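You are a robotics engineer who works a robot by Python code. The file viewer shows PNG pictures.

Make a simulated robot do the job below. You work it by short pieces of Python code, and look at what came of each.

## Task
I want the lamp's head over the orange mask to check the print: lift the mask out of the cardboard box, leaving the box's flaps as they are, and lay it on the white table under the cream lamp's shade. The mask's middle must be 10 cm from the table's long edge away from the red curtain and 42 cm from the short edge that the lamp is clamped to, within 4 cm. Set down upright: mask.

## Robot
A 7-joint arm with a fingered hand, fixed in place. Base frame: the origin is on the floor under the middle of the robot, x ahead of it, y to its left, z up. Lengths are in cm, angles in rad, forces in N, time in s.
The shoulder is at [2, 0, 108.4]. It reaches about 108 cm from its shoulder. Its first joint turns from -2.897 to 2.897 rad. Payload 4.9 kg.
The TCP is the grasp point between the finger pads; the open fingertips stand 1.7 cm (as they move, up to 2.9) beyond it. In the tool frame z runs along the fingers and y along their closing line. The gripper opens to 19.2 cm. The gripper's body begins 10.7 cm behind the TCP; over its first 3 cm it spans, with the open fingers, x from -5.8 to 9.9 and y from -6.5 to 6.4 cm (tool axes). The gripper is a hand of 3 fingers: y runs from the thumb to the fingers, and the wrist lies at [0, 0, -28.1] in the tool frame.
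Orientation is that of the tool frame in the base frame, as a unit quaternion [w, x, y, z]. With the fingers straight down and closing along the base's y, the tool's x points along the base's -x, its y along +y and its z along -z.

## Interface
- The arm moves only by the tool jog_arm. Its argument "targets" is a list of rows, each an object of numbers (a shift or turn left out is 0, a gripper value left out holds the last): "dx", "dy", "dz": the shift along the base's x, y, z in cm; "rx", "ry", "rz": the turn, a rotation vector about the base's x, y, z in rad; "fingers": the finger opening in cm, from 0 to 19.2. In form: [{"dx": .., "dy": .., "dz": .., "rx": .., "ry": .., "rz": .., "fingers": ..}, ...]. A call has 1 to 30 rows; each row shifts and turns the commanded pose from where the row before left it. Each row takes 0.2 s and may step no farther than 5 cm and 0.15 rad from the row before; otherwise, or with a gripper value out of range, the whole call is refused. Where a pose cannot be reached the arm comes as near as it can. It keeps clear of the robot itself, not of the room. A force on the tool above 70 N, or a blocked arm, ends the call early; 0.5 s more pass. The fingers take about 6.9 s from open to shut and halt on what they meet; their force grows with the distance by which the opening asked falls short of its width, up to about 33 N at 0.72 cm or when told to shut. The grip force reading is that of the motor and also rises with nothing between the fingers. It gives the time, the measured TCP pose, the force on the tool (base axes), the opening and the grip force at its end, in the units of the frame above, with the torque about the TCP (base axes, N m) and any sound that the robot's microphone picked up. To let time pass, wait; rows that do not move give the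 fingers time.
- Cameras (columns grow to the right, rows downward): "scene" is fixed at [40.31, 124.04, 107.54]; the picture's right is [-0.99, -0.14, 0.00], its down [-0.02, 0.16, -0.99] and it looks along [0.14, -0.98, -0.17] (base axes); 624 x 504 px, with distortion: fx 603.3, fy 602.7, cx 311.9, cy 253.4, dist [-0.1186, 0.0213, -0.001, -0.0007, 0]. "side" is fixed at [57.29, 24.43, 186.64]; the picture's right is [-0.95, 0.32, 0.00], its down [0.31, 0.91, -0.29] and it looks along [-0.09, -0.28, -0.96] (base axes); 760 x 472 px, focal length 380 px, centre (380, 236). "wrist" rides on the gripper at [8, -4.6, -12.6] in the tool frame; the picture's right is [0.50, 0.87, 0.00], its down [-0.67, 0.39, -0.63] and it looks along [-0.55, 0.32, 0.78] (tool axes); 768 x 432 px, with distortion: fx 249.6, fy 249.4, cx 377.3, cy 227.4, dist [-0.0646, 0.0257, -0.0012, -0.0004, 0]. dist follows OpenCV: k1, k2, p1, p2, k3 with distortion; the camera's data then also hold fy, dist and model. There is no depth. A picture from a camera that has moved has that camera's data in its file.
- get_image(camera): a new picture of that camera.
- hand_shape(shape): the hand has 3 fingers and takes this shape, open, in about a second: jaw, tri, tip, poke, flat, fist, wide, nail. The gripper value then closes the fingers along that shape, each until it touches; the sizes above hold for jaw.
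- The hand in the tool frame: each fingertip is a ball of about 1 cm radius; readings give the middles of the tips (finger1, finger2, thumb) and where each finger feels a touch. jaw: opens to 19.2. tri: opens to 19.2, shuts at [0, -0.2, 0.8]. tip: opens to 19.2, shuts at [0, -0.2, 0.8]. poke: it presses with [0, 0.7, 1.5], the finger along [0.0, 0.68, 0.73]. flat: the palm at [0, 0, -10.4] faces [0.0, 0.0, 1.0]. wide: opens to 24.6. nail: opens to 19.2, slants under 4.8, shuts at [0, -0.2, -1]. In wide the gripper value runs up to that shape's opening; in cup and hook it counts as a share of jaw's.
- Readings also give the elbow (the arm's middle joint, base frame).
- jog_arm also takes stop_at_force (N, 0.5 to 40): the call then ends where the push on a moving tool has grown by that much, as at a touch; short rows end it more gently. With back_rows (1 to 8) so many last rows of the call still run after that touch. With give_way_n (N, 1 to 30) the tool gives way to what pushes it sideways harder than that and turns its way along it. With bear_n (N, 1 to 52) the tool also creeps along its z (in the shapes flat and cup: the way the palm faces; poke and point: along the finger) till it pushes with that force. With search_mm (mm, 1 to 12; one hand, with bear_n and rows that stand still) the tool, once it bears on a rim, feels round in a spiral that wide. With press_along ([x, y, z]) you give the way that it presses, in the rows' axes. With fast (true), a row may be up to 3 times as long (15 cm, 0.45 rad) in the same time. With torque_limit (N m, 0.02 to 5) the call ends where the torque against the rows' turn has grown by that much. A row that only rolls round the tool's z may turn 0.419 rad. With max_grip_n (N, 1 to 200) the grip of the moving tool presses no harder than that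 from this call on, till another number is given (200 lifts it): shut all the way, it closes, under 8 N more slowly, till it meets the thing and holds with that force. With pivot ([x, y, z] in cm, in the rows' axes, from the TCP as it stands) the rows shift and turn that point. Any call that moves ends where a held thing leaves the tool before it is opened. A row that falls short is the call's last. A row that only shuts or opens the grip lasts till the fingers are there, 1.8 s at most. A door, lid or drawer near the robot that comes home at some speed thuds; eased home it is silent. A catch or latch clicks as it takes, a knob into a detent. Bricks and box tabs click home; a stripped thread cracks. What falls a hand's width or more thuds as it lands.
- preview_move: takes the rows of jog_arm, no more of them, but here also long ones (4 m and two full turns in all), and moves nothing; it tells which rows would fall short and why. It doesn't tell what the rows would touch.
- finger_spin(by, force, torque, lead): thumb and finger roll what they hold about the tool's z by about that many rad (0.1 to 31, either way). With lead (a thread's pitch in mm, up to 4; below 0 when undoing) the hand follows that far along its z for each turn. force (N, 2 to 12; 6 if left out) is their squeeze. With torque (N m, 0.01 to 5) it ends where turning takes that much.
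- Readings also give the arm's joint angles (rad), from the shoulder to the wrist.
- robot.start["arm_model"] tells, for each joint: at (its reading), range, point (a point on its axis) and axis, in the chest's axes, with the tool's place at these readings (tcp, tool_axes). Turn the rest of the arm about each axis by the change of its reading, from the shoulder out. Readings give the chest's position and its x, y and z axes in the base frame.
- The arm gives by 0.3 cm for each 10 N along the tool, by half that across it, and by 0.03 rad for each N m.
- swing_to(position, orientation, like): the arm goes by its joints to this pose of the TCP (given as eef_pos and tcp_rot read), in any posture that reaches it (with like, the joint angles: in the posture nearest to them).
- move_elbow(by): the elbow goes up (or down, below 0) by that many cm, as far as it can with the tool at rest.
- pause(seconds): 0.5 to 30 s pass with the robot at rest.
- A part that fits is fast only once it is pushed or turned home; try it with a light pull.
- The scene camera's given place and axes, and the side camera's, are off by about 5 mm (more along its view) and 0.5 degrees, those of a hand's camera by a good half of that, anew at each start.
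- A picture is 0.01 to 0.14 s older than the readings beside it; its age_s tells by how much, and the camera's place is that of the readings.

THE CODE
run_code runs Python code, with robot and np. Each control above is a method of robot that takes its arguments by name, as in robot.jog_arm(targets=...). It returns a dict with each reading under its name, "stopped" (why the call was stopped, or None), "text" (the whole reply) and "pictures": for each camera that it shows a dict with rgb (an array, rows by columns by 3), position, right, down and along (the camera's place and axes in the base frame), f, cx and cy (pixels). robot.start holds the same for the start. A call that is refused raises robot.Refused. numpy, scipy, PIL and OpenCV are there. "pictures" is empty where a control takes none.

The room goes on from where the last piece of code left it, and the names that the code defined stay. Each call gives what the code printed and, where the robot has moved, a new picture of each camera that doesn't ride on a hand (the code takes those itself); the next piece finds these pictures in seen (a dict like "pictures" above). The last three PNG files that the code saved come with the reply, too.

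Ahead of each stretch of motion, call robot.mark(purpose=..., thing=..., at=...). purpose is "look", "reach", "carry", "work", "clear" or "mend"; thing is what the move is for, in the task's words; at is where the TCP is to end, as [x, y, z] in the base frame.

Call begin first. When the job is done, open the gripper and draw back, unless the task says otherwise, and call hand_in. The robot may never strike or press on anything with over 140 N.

Request:
begin()

```text
The code runs in /workdir/runs/start0.
time: 0.0
eef_pos: [39.89, -36.17, 101.99]
tcp_rot: [-0.001, 0.0, 1.0, 0.0]
ft_force: [-0.1, -0.4, -0.7]
ft_torque: [-0.03, -0.02, 0.02]
gripper_width: 19.19
finger_force: 0.1
shape: jaw
fingertips: [[9.13, 5.26, 0.85], [-9.14, 5.36, 0.86], [0.02, -10.66, 0.86]]
joint angles: [0.634, 0.129, 0.173, 1.656, 0.0, 1.183, -2.204]
elbow: [11.24, -7.01, 142.31]
chest position: [-0.06, 0.07, 108.46]
chest axes: [[1.0, 0.0002, 0.0], [-0.0002, 1.0, 0.0], [0.0, 0.0, 1.0]]
at 0 s; pictures: scene, side
```

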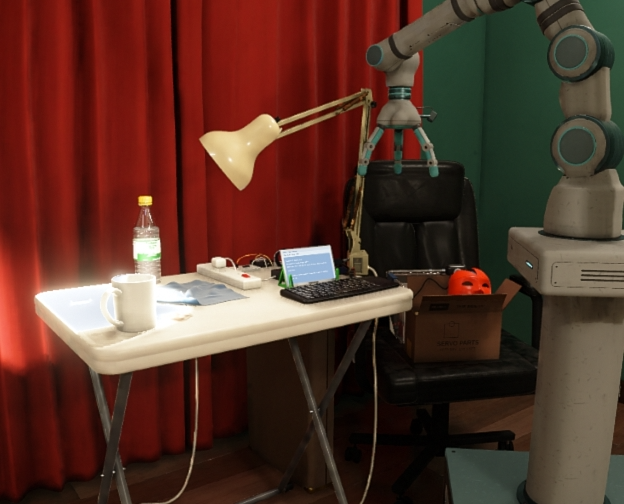

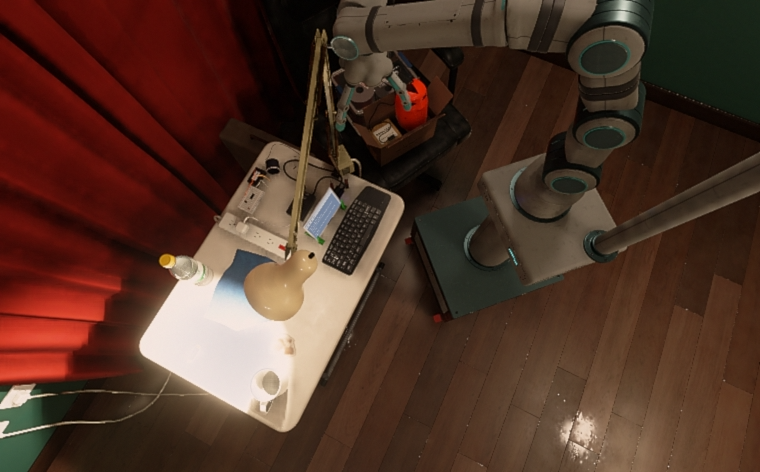

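```python
from PIL import Image
import cv2
print(robot.start.keys())
print(robot.start['arm_model'])
P={}
for c in ['scene','side','wrist']:
    r=robot.get_image(camera=c)
    p=r['pictures'][c]; P[c]=p
    print(c,{k:v for k,v in p.items() if k!='rgb'})
def crop(p,box,s,name):
    im=Image.fromarray(p['rgb'] if isinstance(p,dict) else p).crop(box)
    im=im.resize((im.width*s,im.height*s),Image.LANCZOS); im.save(name)
crop(P['scene'],(370,230,550,400),6,'a.png')
crop(P['side'],(330,40,480,180),7,'b.png')
crop(P['wrist'],(0,0,768,432),2,'c.png')
```

```text
dict_keys(['stopped', 'text', 'time', 'eef_pos', 'tcp_rot', 'ft_force', 'ft_torque', 'gripper_width', 'finger_force', 'shape', 'fingertips', 'joint angles', 'elbow', 'chest position', 'chest axes', 'pictures', 'arm_model'])
{'at': [0.63373, 0.12846, 0.17349, 1.65684, -0.00017, 1.18298, -2.2047], 'range': [[-2.86234, 2.86234], [-1.46608, 2.05949], [-0.45379, 1.65806], [0.03491, 2.56563], [-2.86234, 2.86234], [-2.00713, 2.00713], [-3.00197, 3.00197]], 'point': [[2.0, 0.0, -17.32], [2.0, 0.0, 0.02], [3.86, -1.37, 17.96], [11.24, -6.79, 34.05], [22.5, -15.07, 32.62], [39.83, -36.27, 21.79], [39.83, -36.27, 14.79]], 'axis': [[0.0, 0.0, -1.0], [0.5921, 0.8058, 0.0], [0.5921, 0.8058, 0.0], [0.5921, 0.8058, 0.0], [0.746, -0.5482, -0.3781], [0.5921, 0.8059, -0.0001], [0.0, -0.0001, -1.0]], 'slides': [False, False, False, False, False, False, False], 'tcp': [39.83, -36.27, -6.32], 'tool_axes': [[-1.0, -0.0002, 0.0], [-0.0002, 1.0, -0.0001], [0.0, -0.0001, -1.0]]}
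scene {'position': array([ 40.31, 124.04, 107.54]), 'right': array([-0.9902, -0.1394,  0.    ]), 'down': array([-0.0231,  0.1641, -0.9862]), 'along': array([ 0.1375, -0.9765, -0.1657]), 'f': 603.3, 'cx': 311.9, 'cy': 253.4, 'fy': 602.7, 'dist': array([-0.1186,  0.0213, -0.001 , -0.0007,  0.    ]), 'model': 'radial', 'age_s': 0.025}
side {'position': array([ 57.29,  24.43, 186.64]), 'right': array([-0.9467,  0.322 ,  0.    ]), 'down': array([ 0.3079,  0.9053, -0.2925]), 'along': array([-0.0942, -0.2769, -0.9563]), 'f': 380.2, 'cx': 380.0, 'cy': 236.0, 'age_s': 0.056}
wrist {'position': array([ 31.85, -40.85, 114.63]), 'right': array([-4.992e-01,  8.665e-01,  3.000e-04]), 'down': array([0.6714, 0.3866, 0.6322]), 'along': array([ 0.5478,  0.3157, -0.7748]), 'f': 249.6, 'cx': 377.3, 'cy': 227.4, 'fy': 249.4, 'dist': array([-0.0646,  0.0257, -0.0012, -0.0004,  0.    ]), 'model': 'radial', 'age_s': 0.041}
at 0 s; pictures: a.png, b.png, c.png
```

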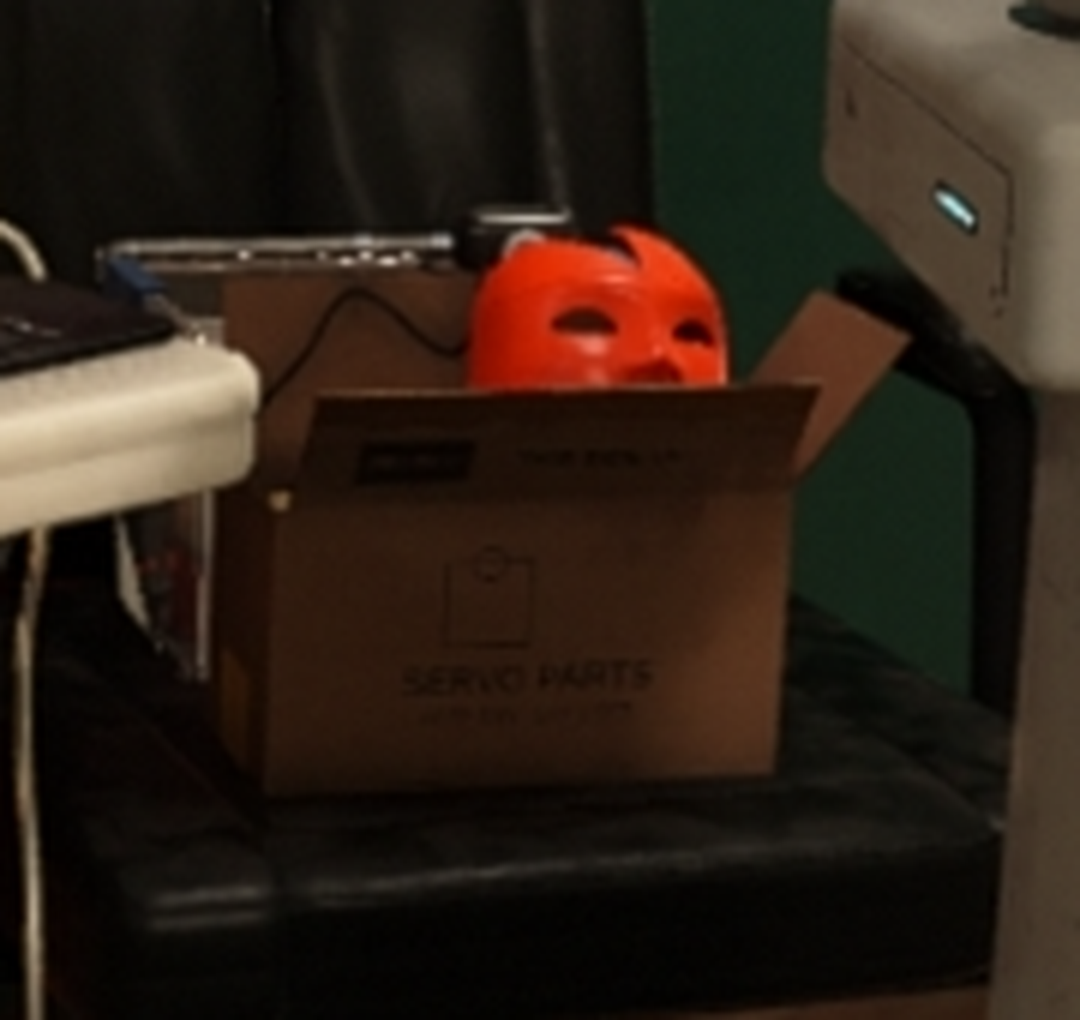

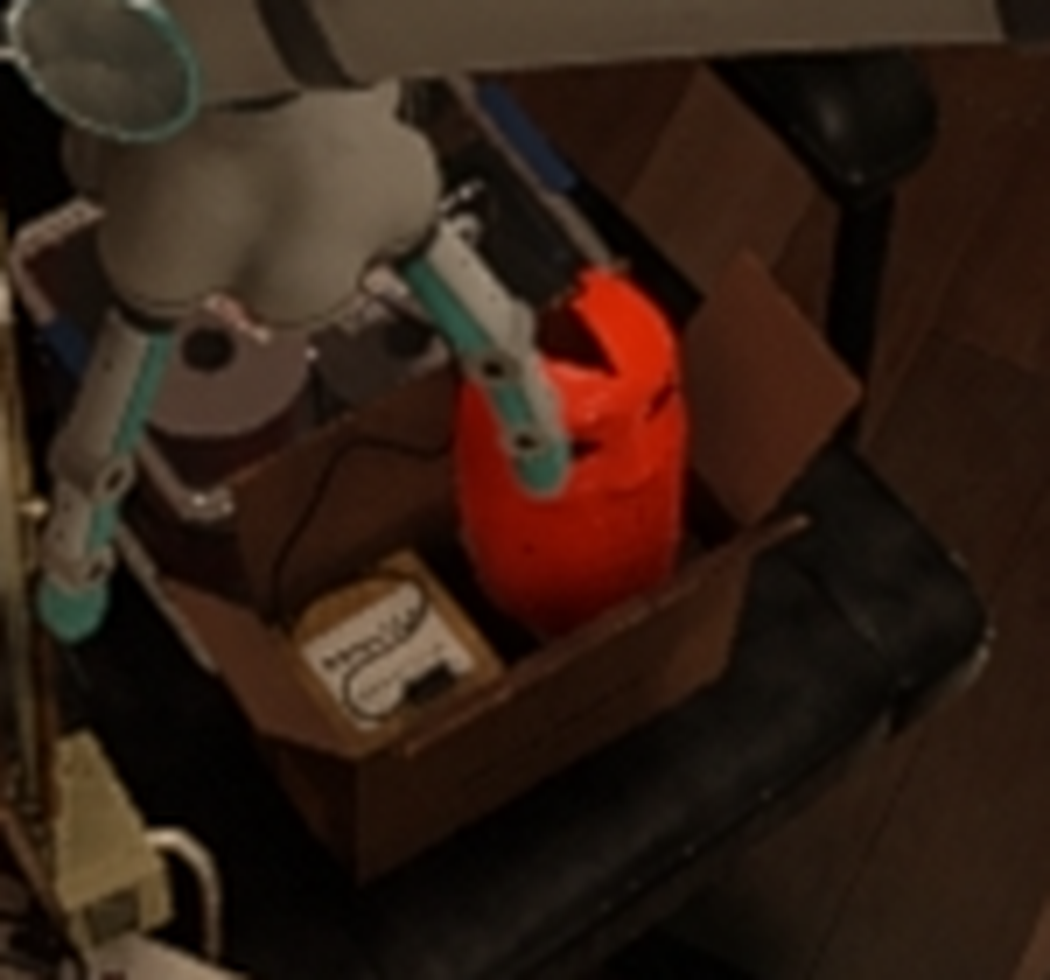

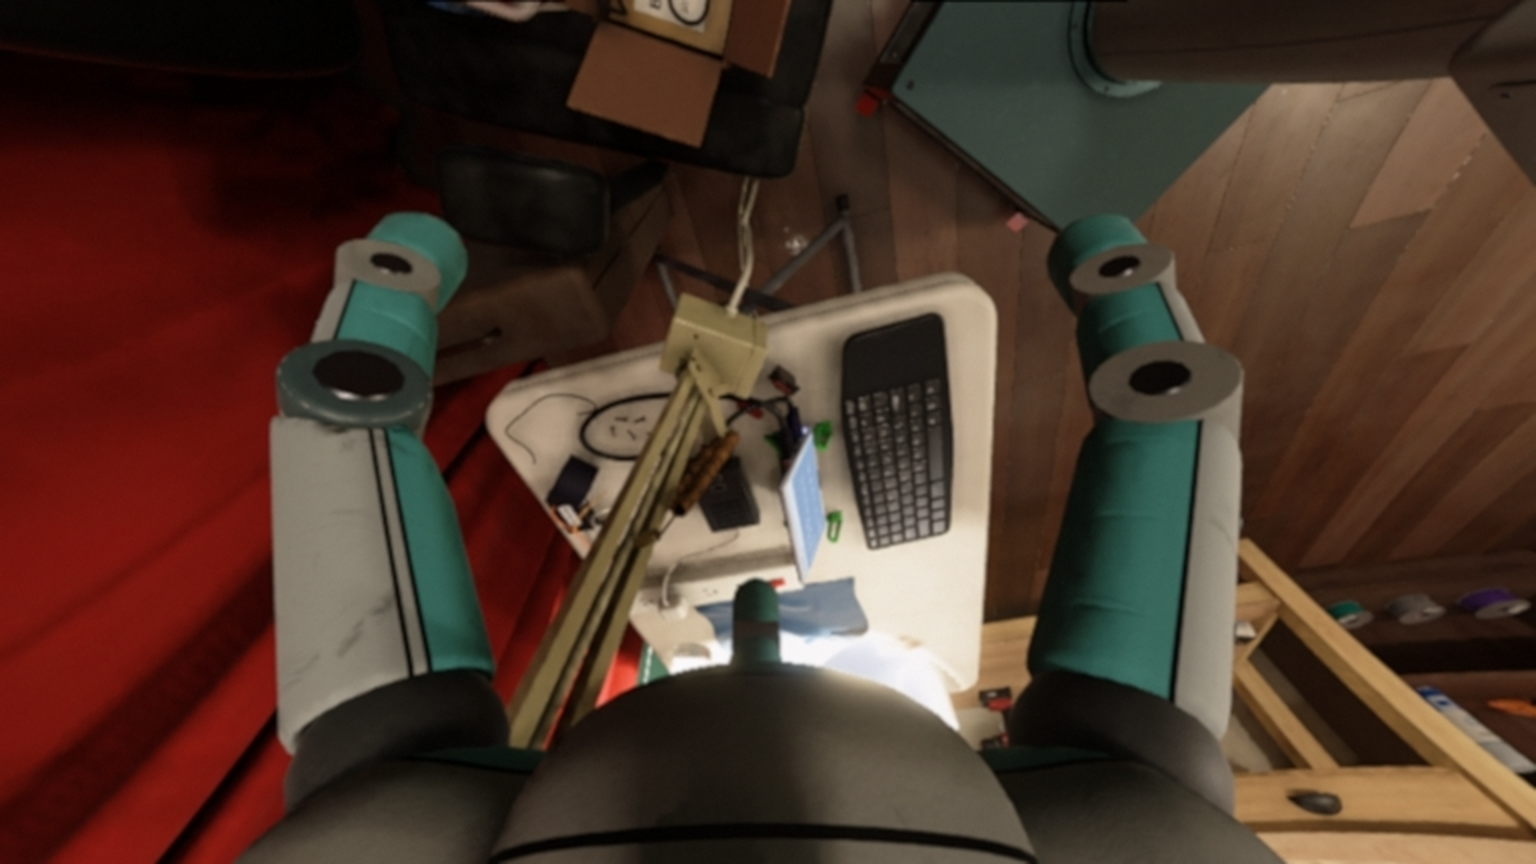

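```python
def K(p):
    return np.array([[p['f'],0,p['cx']],[0,p.get('fy',p['f']),p['cy']],[0,0,1.]]), np.array(p.get('dist',np.zeros(5)),float)
def Rm(p): return np.array([p['right'],p['down'],p['along']],float)
def ray(p,u,v):
    k,d=K(p)
    x=cv2.undistortPointsIter(np.array([[[u,v]]],float),k,d,None,None,(3,100,1e-9))[0,0]
    r=Rm(p).T@np.array([x[0],x[1],1]); return np.array(p['position'],float), r/np.linalg.norm(r)
def proj(p,X):
    k,d=K(p); X=np.atleast_2d(np.array(X,float))
    Xc=(X-p['position'])@Rm(p).T
    return cv2.projectPoints(Xc,np.zeros(3),np.zeros(3),k,d)[0][:,0]
def tri(*obs):
    A=np.zeros((3,3));b=np.zeros(3);rs=[]
    for p,u,v in obs:
        o,r=ray(p,u,v);M=np.eye(3)-np.outer(r,r);A+=M;b+=M@o;rs.append((o,M))
    X=np.linalg.solve(A,b)
    return X.round(1),[round(float(np.linalg.norm(M@(X-o))),2) for o,M in rs]
def onz(p,u,v,z):
    o,r=ray(p,u,v); return o+r*(z-o[2])/r[2]
def gcrop(p,box,s,name,step=10,gamma=1.0,pts=None):
    from PIL import ImageDraw
    a=(255*(p['rgb']/255.)**gamma).astype(np.uint8)
    im=Image.fromarray(a).crop(box); im=im.resize((im.width*s,im.height*s),Image.BICUBIC)
    d=ImageDraw.Draw(im)
    for x in range((box[0]//step+1)*step,box[2],step):
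        X=(x-box[0]+.5)*s; d.line([(X,0),(X,8)],fill=(0,255,0)); d.text((X+2,8),str(x),fill=(0,255,0))
        for y in range((box[1]//step+1)*step,box[3],step):
            Y=(y-box[1]+.5)*s; d.ellipse([X-1,Y-1,X+1,Y+1],fill=(0,255,0))
    for y in range((box[1]//step+1)*step,box[3],step):
        Y=(y-box[1]+.5)*s; d.line([(0,Y),(8,Y)],fill=(0,255,0)); d.text((10,Y-5),str(y),fill=(0,255,0))
    if pts is not None:
        for u,v in proj(p,pts):
            X=(u-box[0]+.5)*s;Y=(v-box[1]+.5)*s; d.ellipse([X-2,Y-2,X+2,Y+2],fill=(0,255,255))
    im.save(name)
gcrop(P['scene'],(20,180,430,400),4,'a.png',20)
gcrop(P['side'],(125,125,425,445),4,'b.png',20)
gcrop(P['scene'],(180,70,420,290),5,'c.png',20)
```

```text
at 0 s; pictures: a.png, b.png, c.png
```

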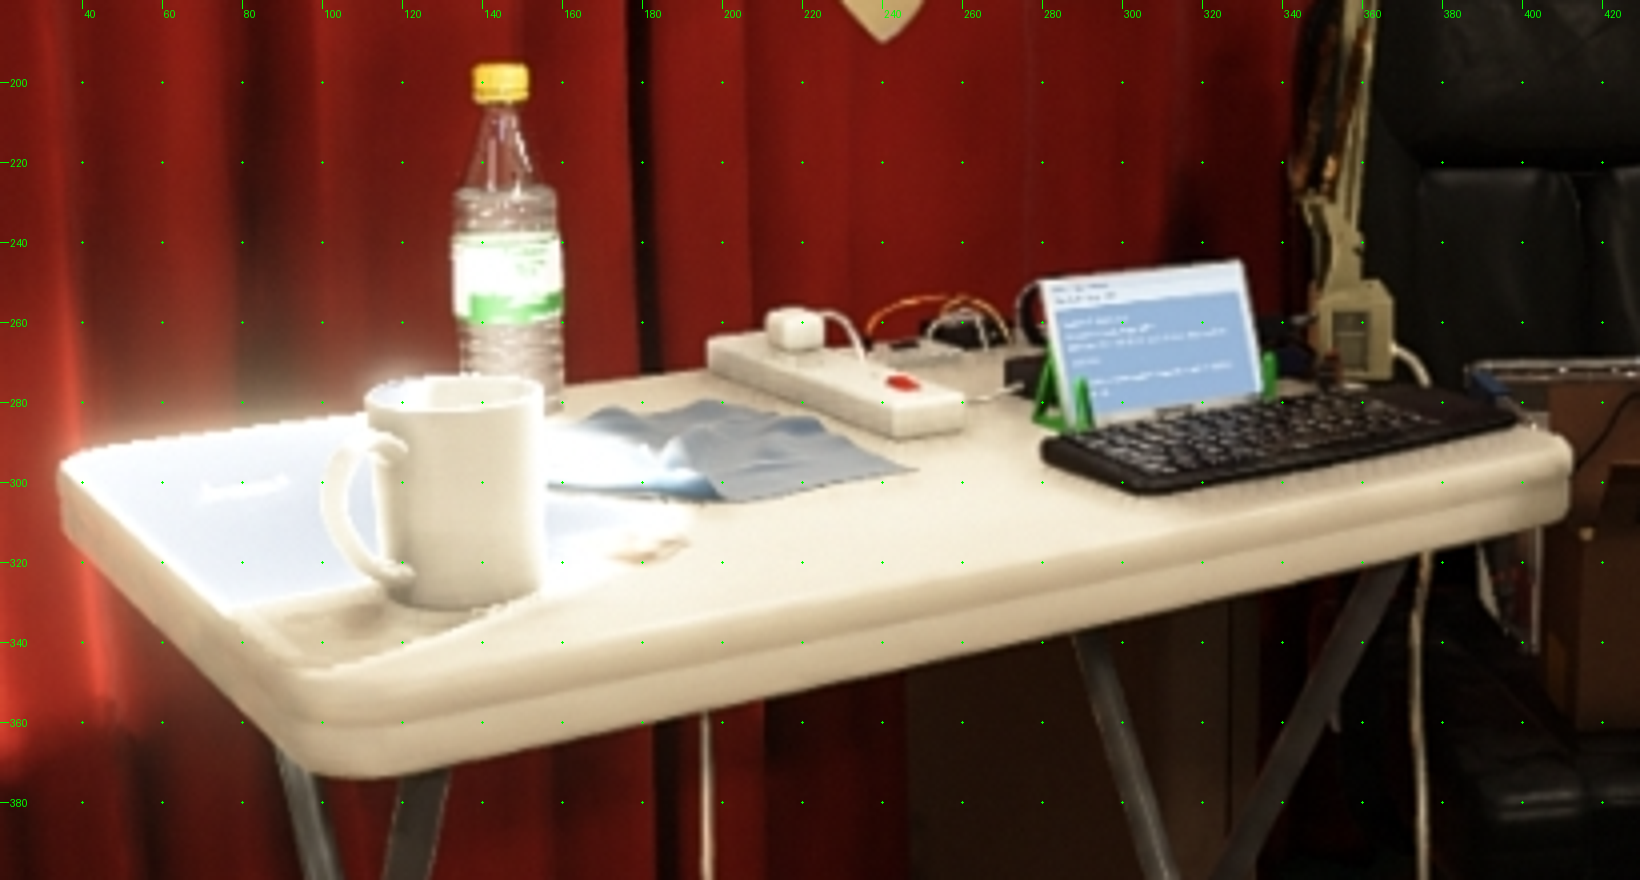

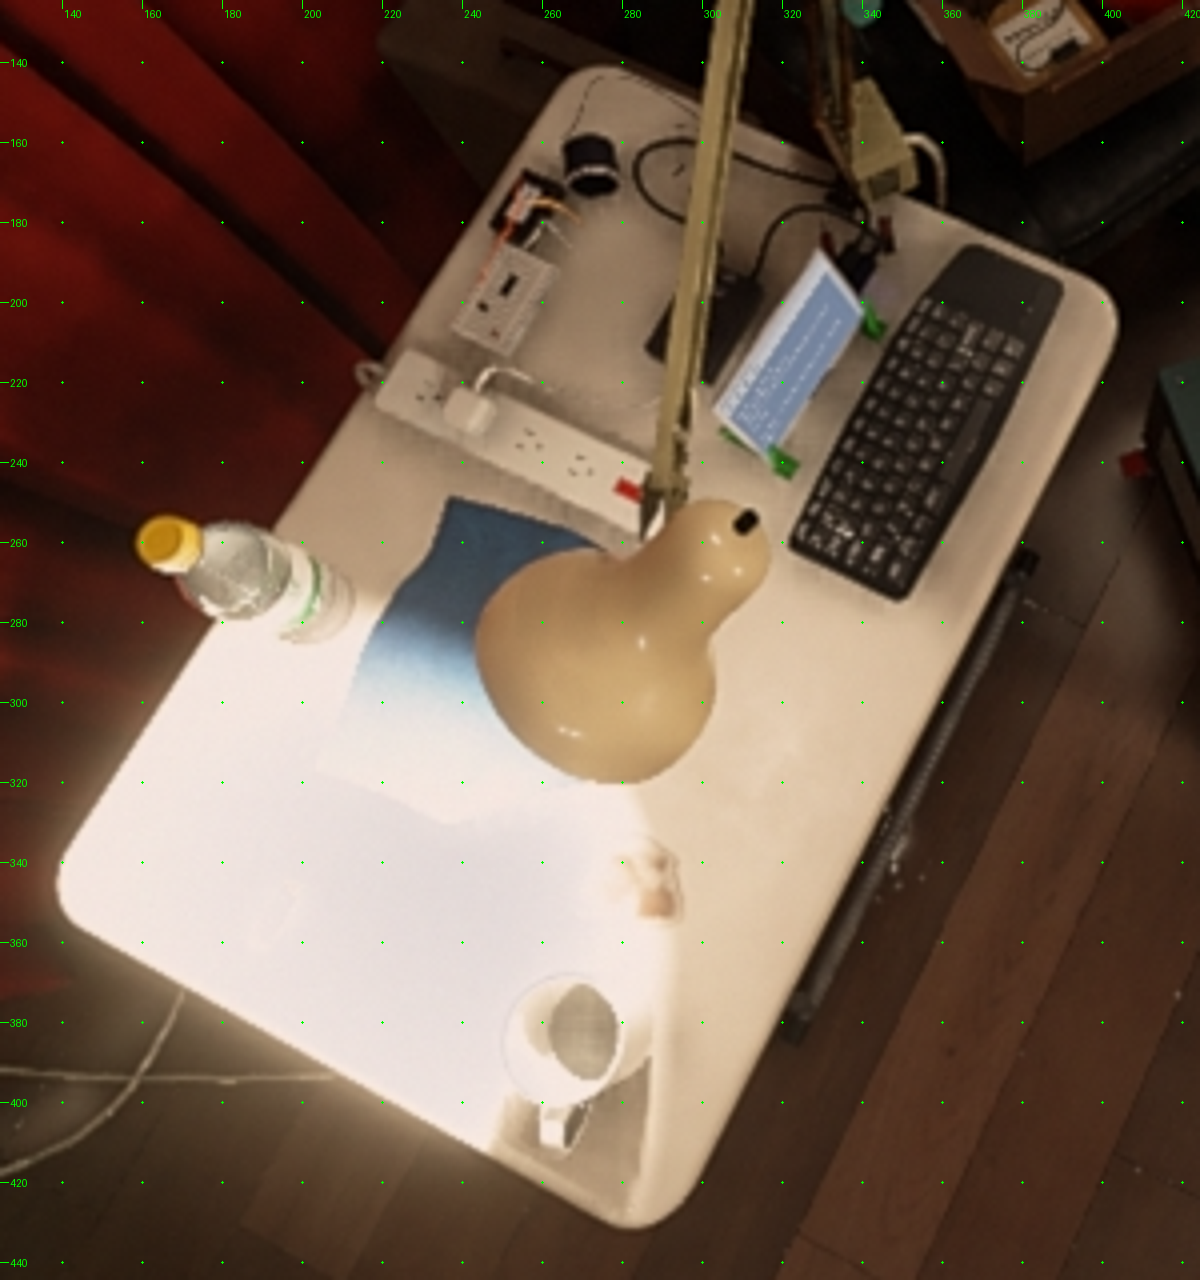

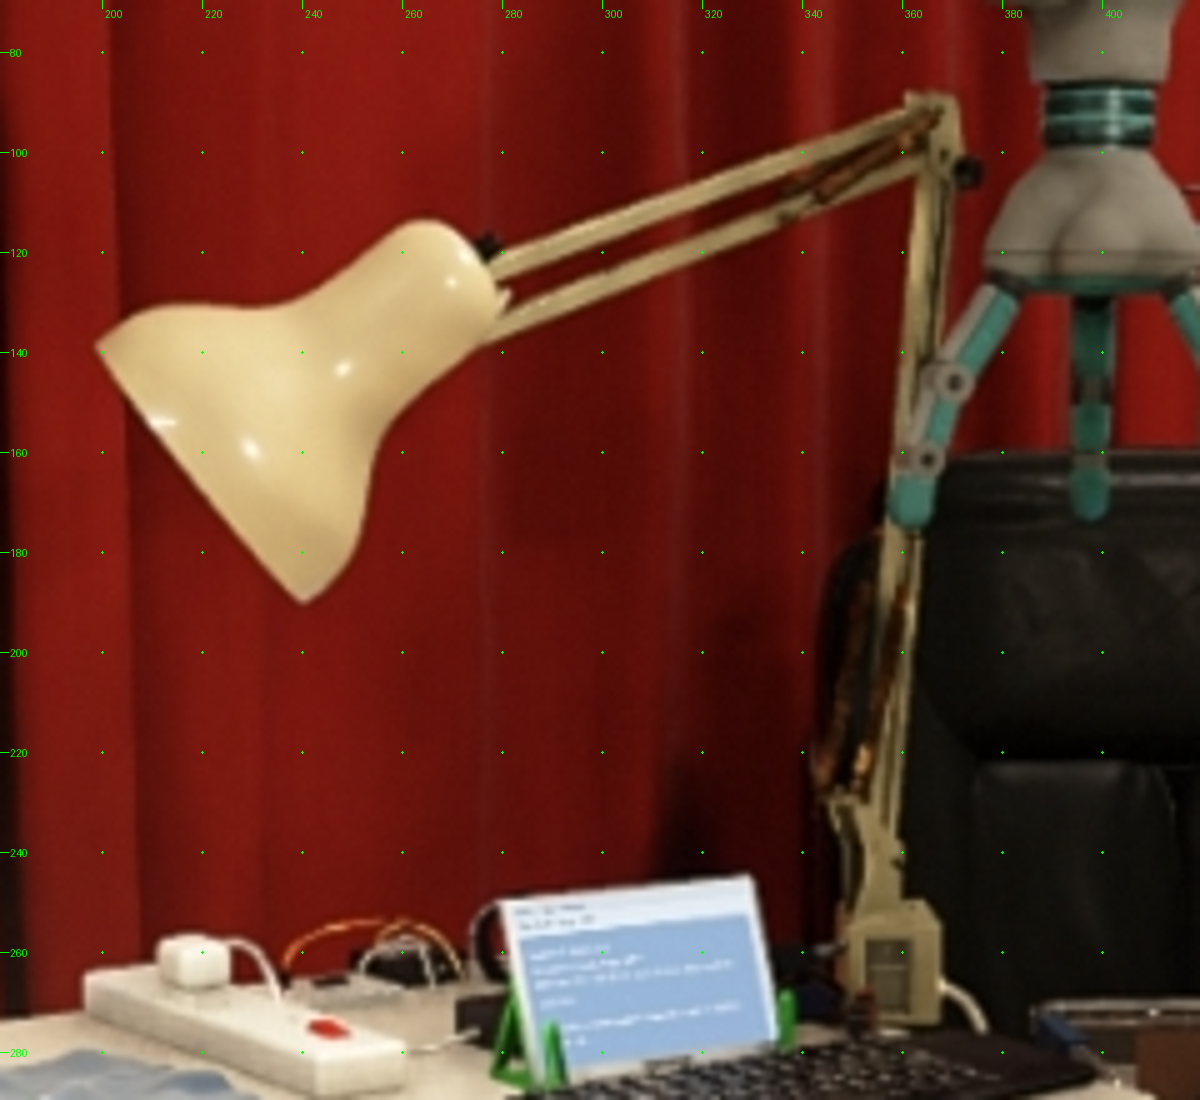

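```python
S,D,W=P['scene'],P['side'],P['wrist']
print('cap',tri((S,144.5,196.5),(D,165.5,259.5)))
print('switch',tri((S,245,275),(D,281.5,246.8),(W,389,291.5)))
print('tabTL',tri((S,279.5,249.5),(D,303,227),(W,401.5,290)))
print('tabTR',tri((S,329.5,244.5),(D,329.5,187),(W,404.5,214)))
print('lampbtn',tri((S,277.5,118.5),(D,311,254.5)))
print('kb corner',tri((S,305,301),(D,350,274),(W,474.5,266)))
print('kb corner2',tri((S,280.5,291),(D,322,261),(W,435,274)))
print('cloth corner',tri((S,248.5,296.5),(W,426.5,288.5)))
print('lamp elbow',tri((S,366,89),(D,321,31)))
print('mug',tri((S,133,277.5),(D,265,384)))
print('finger',tri((S,362,170.5),(D,340,126.5)))
print('mask notch',tri((S,476,274),(D,417.3,93.3)))
print('eyeR',tri((S,485,285),(D,424.3,96.5)))
print('box FL top',tri((S,416,313),(D,381,148),(W,361,32)))
print('box FL bot',tri((S,414,362),(D,381,165.5)))
print('flap FL',tri((S,422.5,295.5),(D,387.7,146.7),(W,386,38)))
print('flap FR',tri((S,506.5,293.7),(D,445,114)))
print('flapR a',tri((S,521,286),(D,452.5,95.5)))
print('flapR b',tri((S,505.5,278),(D,436.5,75.5)))
```

```text
cap (array([ 99.7, -12.5,  97.2]), [0.3, 0.3])
switch (array([ 75.1, -13.1,  78. ]), [0.87, 0.19, 1.01])
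tabTL (array([ 67. , -15.1,  83.8]), [1.12, 0.14, 1.12])
tabTR (array([ 54.7, -24.7,  82.7]), [2.84, 1.65, 4.22])
lampbtn (array([ 64.3,   2.7, 114.3]), [0.09, 0.09])
kb corner (array([58.6,  0.6, 75.9]), [0.62, 0.09, 0.55])
kb corner2 (array([65.3, -5.8, 76.3]), [0.65, 0.13, 0.62])
cloth corner (array([72. , -3.3, 75.3]), [0.76, 0.76])
lamp elbow (array([ 48.7, -39.2, 124.3]), [0.21, 0.21])
mug (array([87.3, 22.5, 85. ]), [0.38, 0.38])
finger (array([ 49.3, -30.4, 103. ]), [0.05, 0.05])
mask notch (array([ 16.4, -54.7,  72.1]), [0.0, 0.0])
eyeR (array([ 13.4, -54.8,  68.9]), [0.13, 0.13])
box FL top (array([ 33.8, -43.1,  62.8]), [0.29, 0.13, 0.37])
box FL bot (array([ 33.9, -43.8,  47.9]), [0.25, 0.25])
flap FL (array([ 32.4, -39.4,  68.8]), [0.19, 0.31, 0.44])
flap FR (array([  8.7, -45.8,  68.5]), [0.04, 0.04])
flapR a (array([  3.6, -51.5,  69.5]), [0.01, 0.01])
flapR b (array([  6.3, -61.2,  69.9]), [0.15, 0.15])
at 0 s; pictures: none, as the robot has not moved
```

```python
from scipy.spatial.transform import Rotation as Rot
def Rq(q): return Rot.from_quat([q[1],q[2],q[3],q[0]])
def tips(r): return np.array(r['eef_pos'])+Rq(r['tcp_rot']).apply(np.array(r['fingertips']))
T0=tips(robot.start);print(T0)
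print(proj(S,T0),proj(D,T0),proj(W,T0))
gcrop(S,(340,120,460,200),10,'a.png',10,0.7,T0)
gcrop(D,(320,40,440,140),10,'b.png',10,0.7,T0)
gcrop(W,(220,110,520,370),4,'c.png',20,0.8,T0)
```

```text
[[ 30.75831826 -30.91       101.15826168]
 [ 49.02826172 -30.81       101.11172174]
 [ 39.86828004 -46.83       101.13004172]]
[[435.07225845 178.41844684]
 [362.67787233 177.8963672 ]
 [398.68498313 175.77374263]] [[407.86731148 108.9791648 ]
 [341.28303288 129.02587765]
 [356.2156026   70.62933365]] [[547.76935822 126.54862295]
 [378.58455707 301.21537848]
 [205.71712443 125.30253143]]
at 0 s; pictures: a.png, b.png, c.png
```

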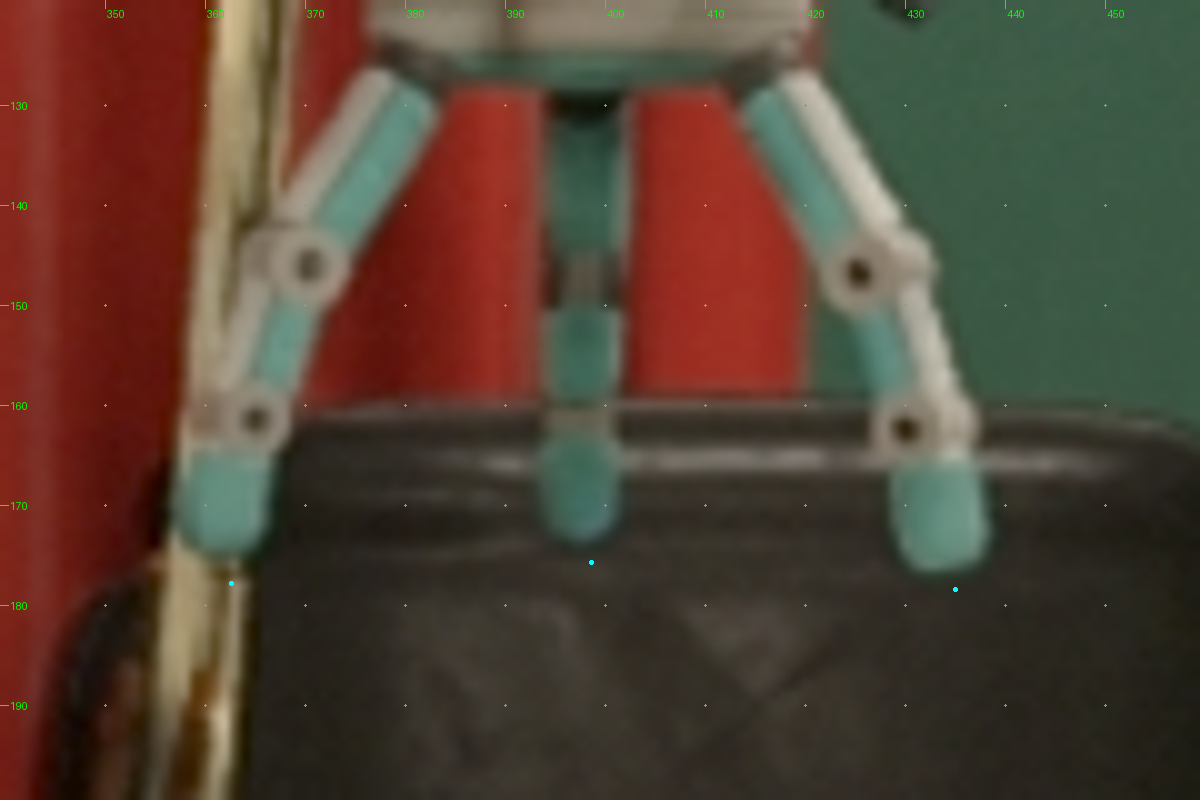

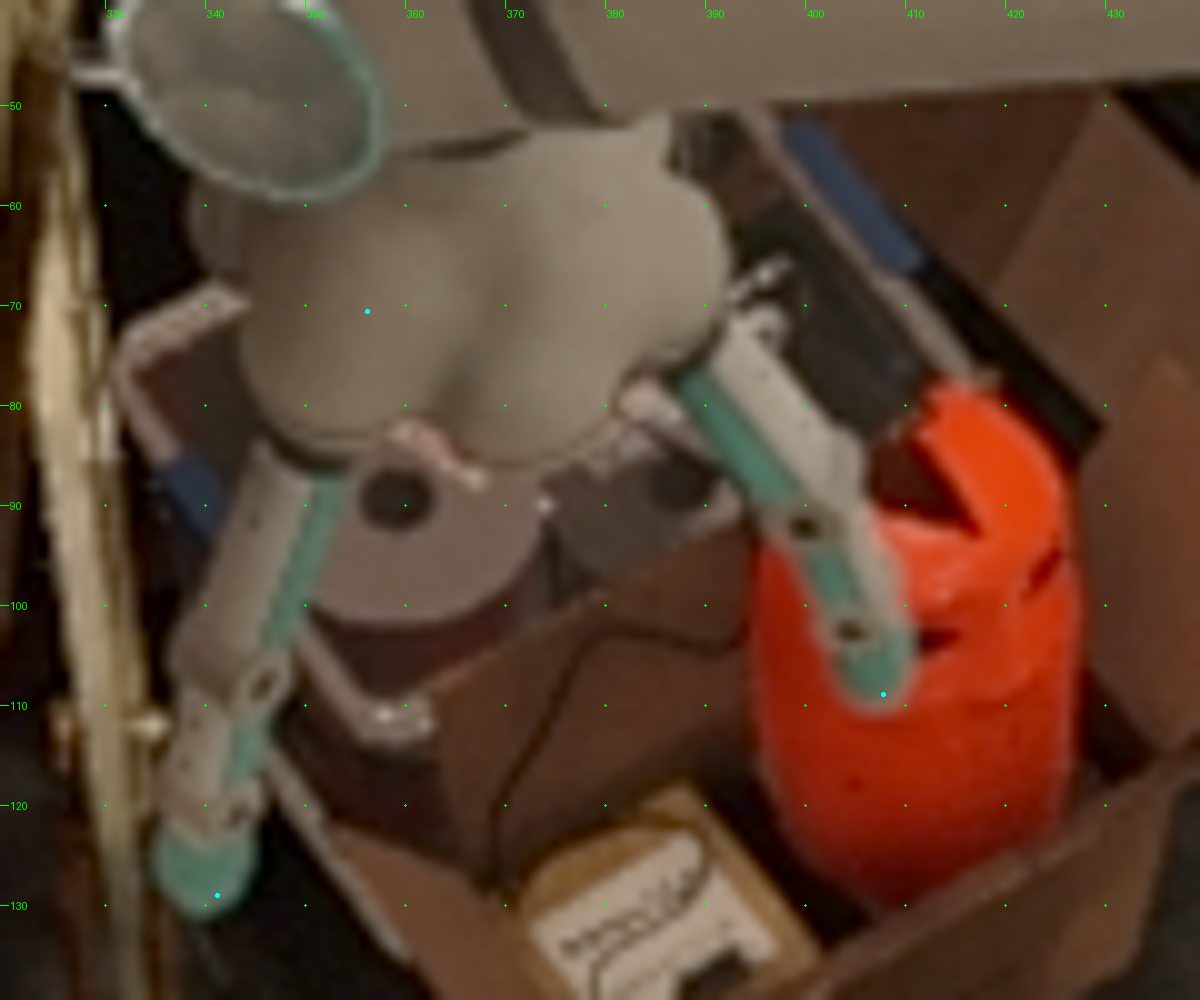

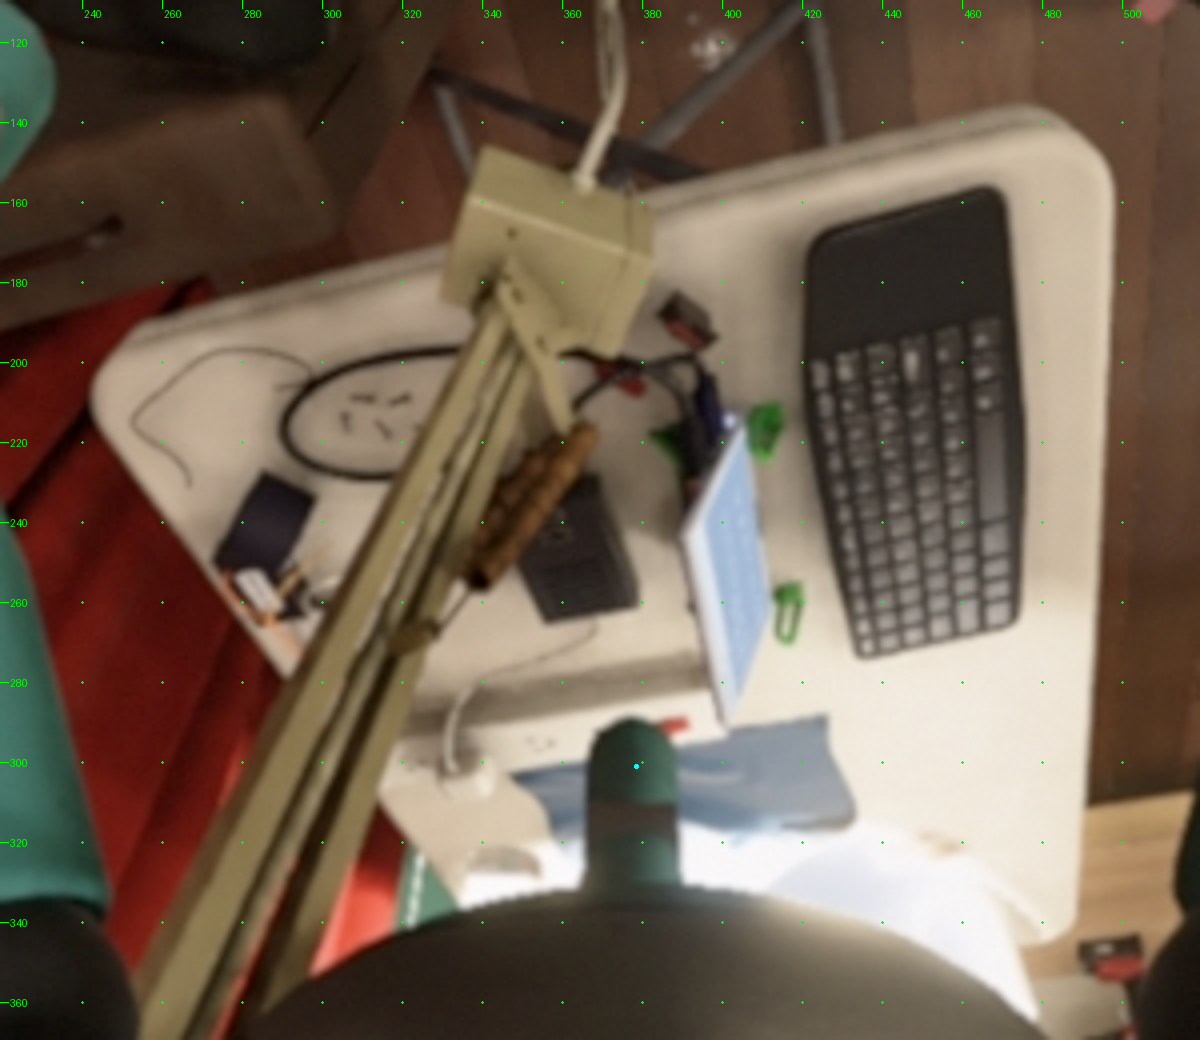

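```python
gcrop(S,(270,235,410,315),10,'a.png',10,0.7)
gcrop(D,(290,175,400,285),10,'b.png',10,0.7)
gcrop(W,(270,0,440,90),8,'c.png',10,0.6)
```

```text
at 0 s; pictures: a.png, b.png, c.png
```

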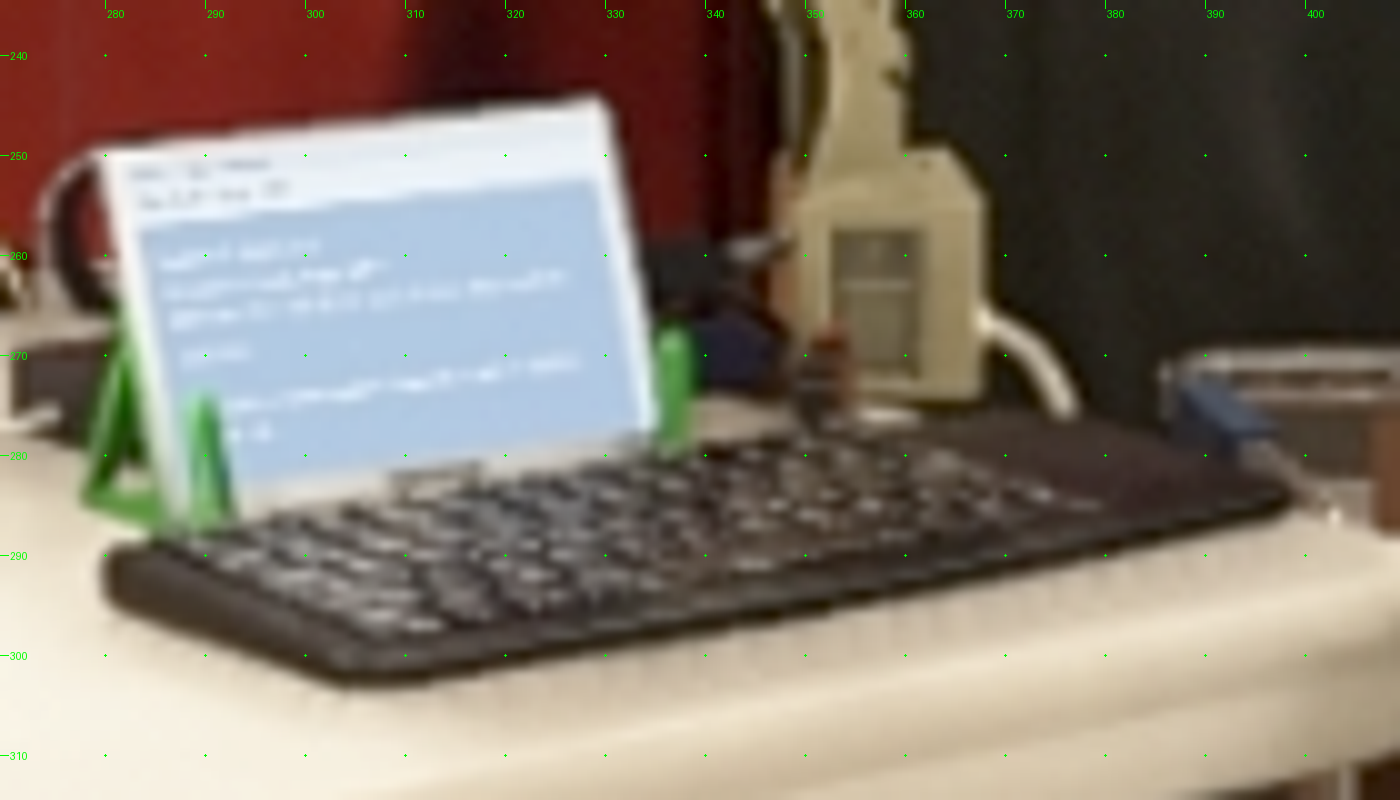

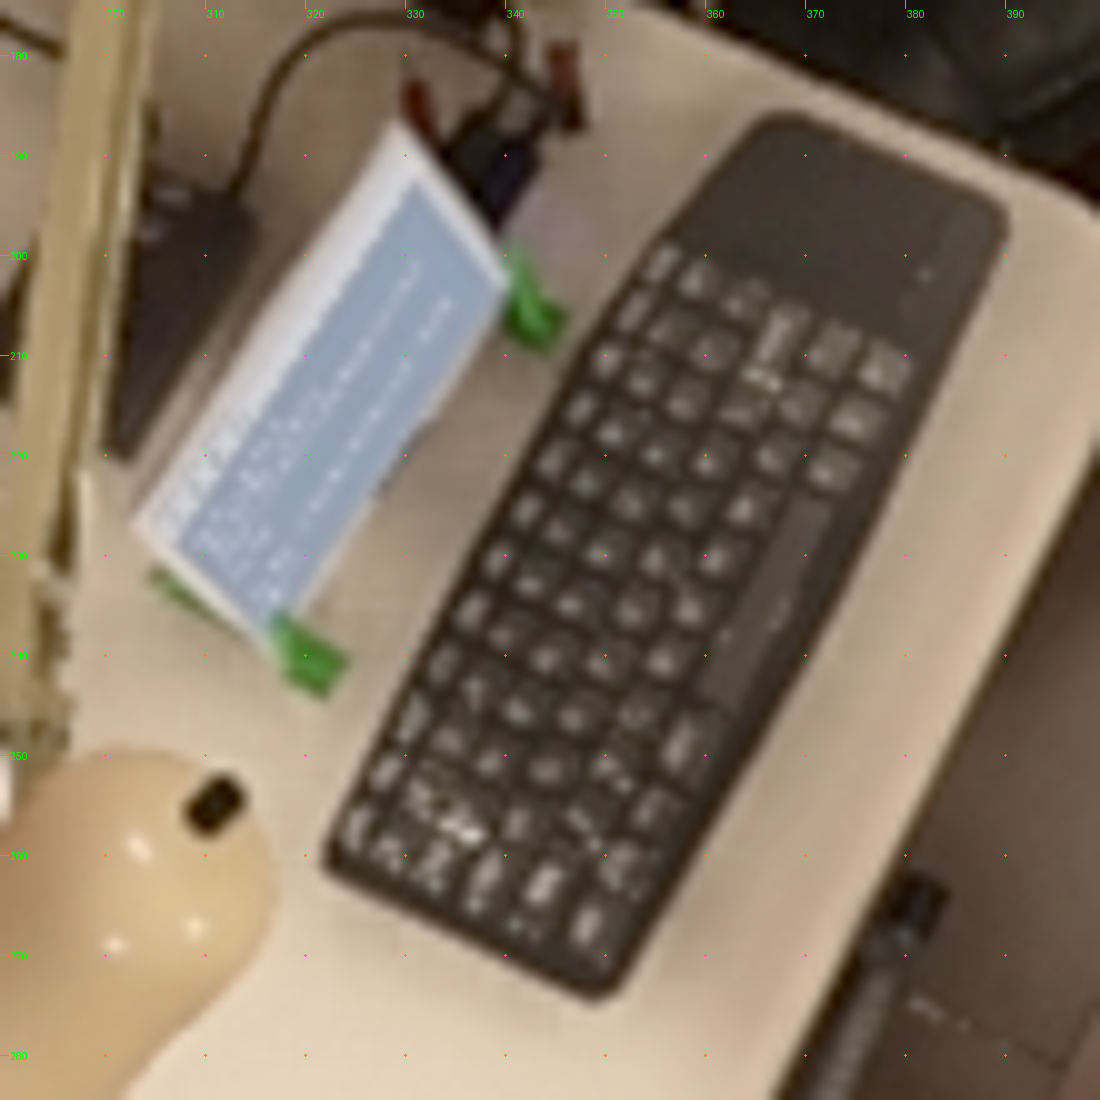

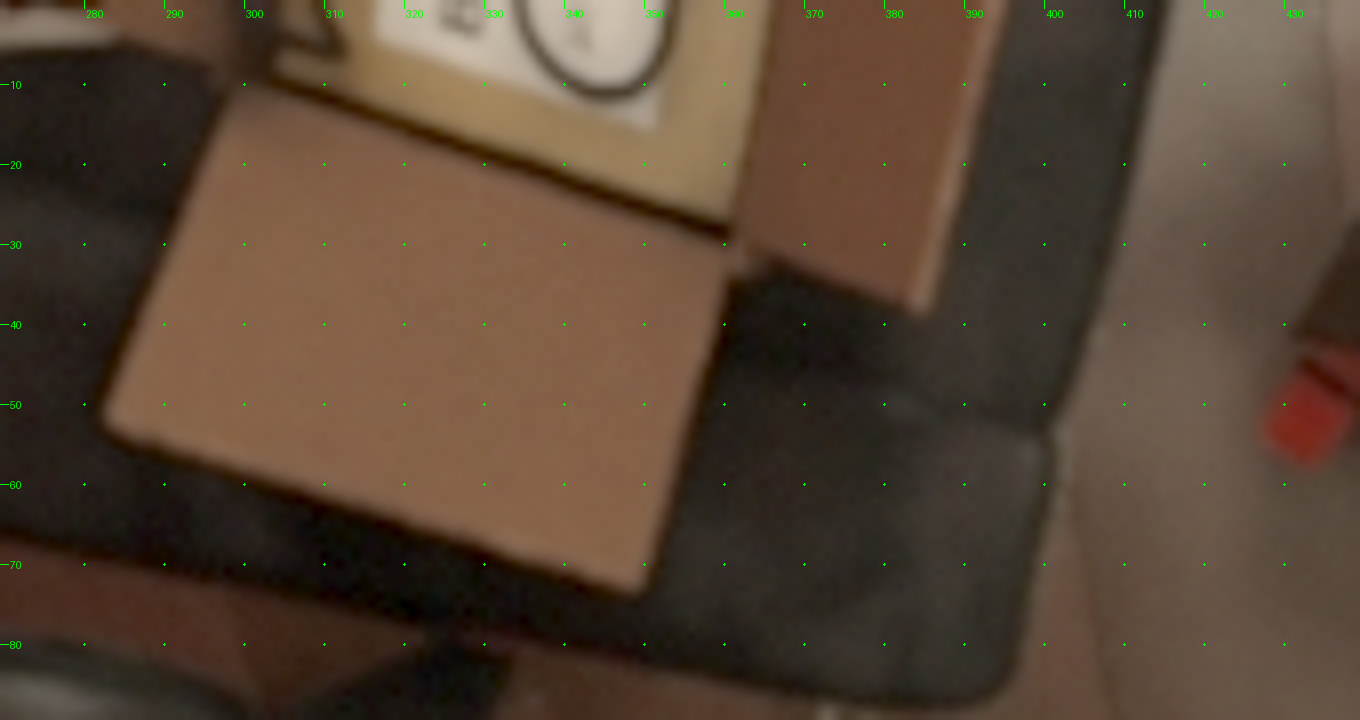

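```python
from scipy.optimize import least_squares
views={'S':('scene',S),'D':('side',D),'W':('wrist',W)}
feats={
'cap':[('S',144.5,196.3),('D',165.5,259.5)],
'switch':[('S',245,275),('D',281.5,246.8),('W',387.5,290.5)],
'tabTL':[('S',279.3,249.5),('D',302.6,227),('W',401,290.5)],
'tabTR':[('S',329.7,244.2),('D',329.3,186.5),('W',390.7,243)],
'kb1':[('S',305,301),('D',350,274),('W',474,265.5)],
'kb2':[('S',280,290),('D',322,261),('W',434.5,274)],
'boxFL':[('S',416,313),('D',381,148),('W',361.5,32)],
'flapFL':[('S',422.5,295.5),('D',387.7,146.7),('W',385,38.5)],
'flapFR':[('S',506.5,293.7),('D',445,114)],
'flapRa':[('S',521,286),('D',452.5,95.5)],
'flapRb':[('S',505.5,278),('D',436.5,75.5)],
'btn':[('S',277.5,118.5),('D',311,254.8)],
'cloth':[('S',248.8,296.6),('W',426.3,288.3)],
'notch':[('S',476,274),('D',417.3,93.3)],
'green':[('S',336.8,267),('D',341,204),('W',410.5,218))] if False else [('S',336.8,267),('D',341,204)],
}
```

```text
Traceback (most recent call last):
  File "code6", line 19
    'green':[('S',336.8,267),('D',341,204),('W',410.5,218))] if False else [('S',336.8,267),('D',341,204)],
                                                          ^
SyntaxError: closing parenthesis ')' does not match opening parenthesis '['
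at 0 s; pictures: none, as the robot has not moved
```

```python
from scipy.optimize import least_squares
views={'S':('scene',S),'D':('side',D),'W':('wrist',W)}
feats={
'cap':[('S',144.5,196.3),('D',165.5,259.5)],
'switch':[('S',245,275),('D',281.5,246.8),('W',387.5,290.5)],
'tabTL':[('S',279.3,249.5),('D',302.6,227),('W',401,290.5)],
'tabTR':[('S',329.7,244.2),('D',329.3,186.5),('W',390.7,243)],
'kb1':[('S',305,301),('D',350,274),('W',474,265.5)],
'kb2':[('S',280,290),('D',322,261),('W',434.5,274)],
'boxFL':[('S',416,313),('D',381,148),('W',361.5,32)],
'flapFL':[('S',422.5,295.5),('D',387.7,146.7),('W',385,38.5)],
'flapFR':[('S',506.5,293.7),('D',445,114)],
'flapRa':[('S',521,286),('D',452.5,95.5)],
'flapRb':[('S',505.5,278),('D',436.5,75.5)],
'btn':[('S',277.5,118.5),('D',311,254.8)],
'cloth':[('S',248.8,296.6),('W',426.3,288.3)],
'notch':[('S',476,274),('D',417.3,93.3)],
}
known=[(T0[0],'S',433.6,172.7),(T0[1],'S',361.5,171.2),(T0[2],'S',397.5,170),(T0[0],'D',407.2,107.7),(T0[1],'D',339.8,127.3),(T0[1],'W',377.8,300.5)]
def corr(p,x):
    R0=Rm(p); U,_,Vt=np.linalg.svd(R0); R0=U@Vt
    R=Rot.from_rotvec(x[:3]).as_matrix()@R0
    q=dict(p); q['right'],q['down'],q['along']=R; q['position']=np.array(p['position'])+R0.T@x[3:6]; return q
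cams=['scene','side','wrist']
def BA():
    names=list(feats)
    X0=np.array([tri(*[(views[v][1],a,b) for v,a,b in feats[n]])[0] for n in names])
    def res(x):
        C={c:x[6*i:6*i+6] for i,c in enumerate(cams)}
        V={k:corr(p,C[c]) for k,(c,p) in views.items()}
        X=x[18:].reshape(-1,3); r=[]
        for n,Xi in zip(names,X):
            for v,a,b in feats[n]: r+=list((proj(V[v],Xi)[0]-[a,b])/0.8)
        for Xi,v,a,b in known: r+=list((proj(V[v],Xi)[0]-[a,b])/0.8)
        for c in cams:
            s=0.55 if c=='wrist' else 1
            r+=list(C[c]/(s*np.array([.007,.007,.007,.4,.4,.8])))
        return np.array(r)
    o=least_squares(res,np.r_[np.zeros(18),X0.ravel()],loss='soft_l1',x_scale='jac')
    C={c:o.x[6*i:6*i+6] for i,c in enumerate(cams)}
    print('cost',o.cost,'max',np.abs(o.fun).max()); 
    for c in C: print(c,C[c].round(4))
    return C,dict(zip(names,o.x[18:].reshape(-1,3)))
C,X=BA()
for n in X: print(n,X[n].round(1))
Sc,Dc,Wc=corr(S,C['scene']),corr(D,C['side']),corr(W,C['wrist'])
```

```text
cost 7.350501447168634 max 1.4389801665383308
scene [ 0.0101 -0.0027  0.009   0.1387  0.1921  0.0927]
side [ 0.005  -0.0036 -0.001  -0.0372 -0.0933  0.1872]
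wrist [ 0.0004  0.0011  0.0018  0.0503 -0.0306 -0.3765]
cap [ 99.9 -12.9  95.3]
switch [ 75.1 -13.   76.8]
tabTL [ 67.  -14.8  82.8]
tabTR [ 56.1 -24.2  83.1]
kb1 [58.5  1.1 75. ]
kb2 [65.2 -5.5 75.4]
boxFL [ 33.3 -43.2  61.1]
flapFL [ 32.  -39.4  67.2]
flapFR [  8.  -45.7  67.1]
flapRa [  2.9 -51.4  68.2]
flapRb [  5.5 -61.4  68.3]
btn [ 64.2   2.7 112.8]
cloth [71.8 -2.9 74.3]
notch [ 15.6 -54.8  70.6]
at 0 s; pictures: none, as the robot has not moved
```

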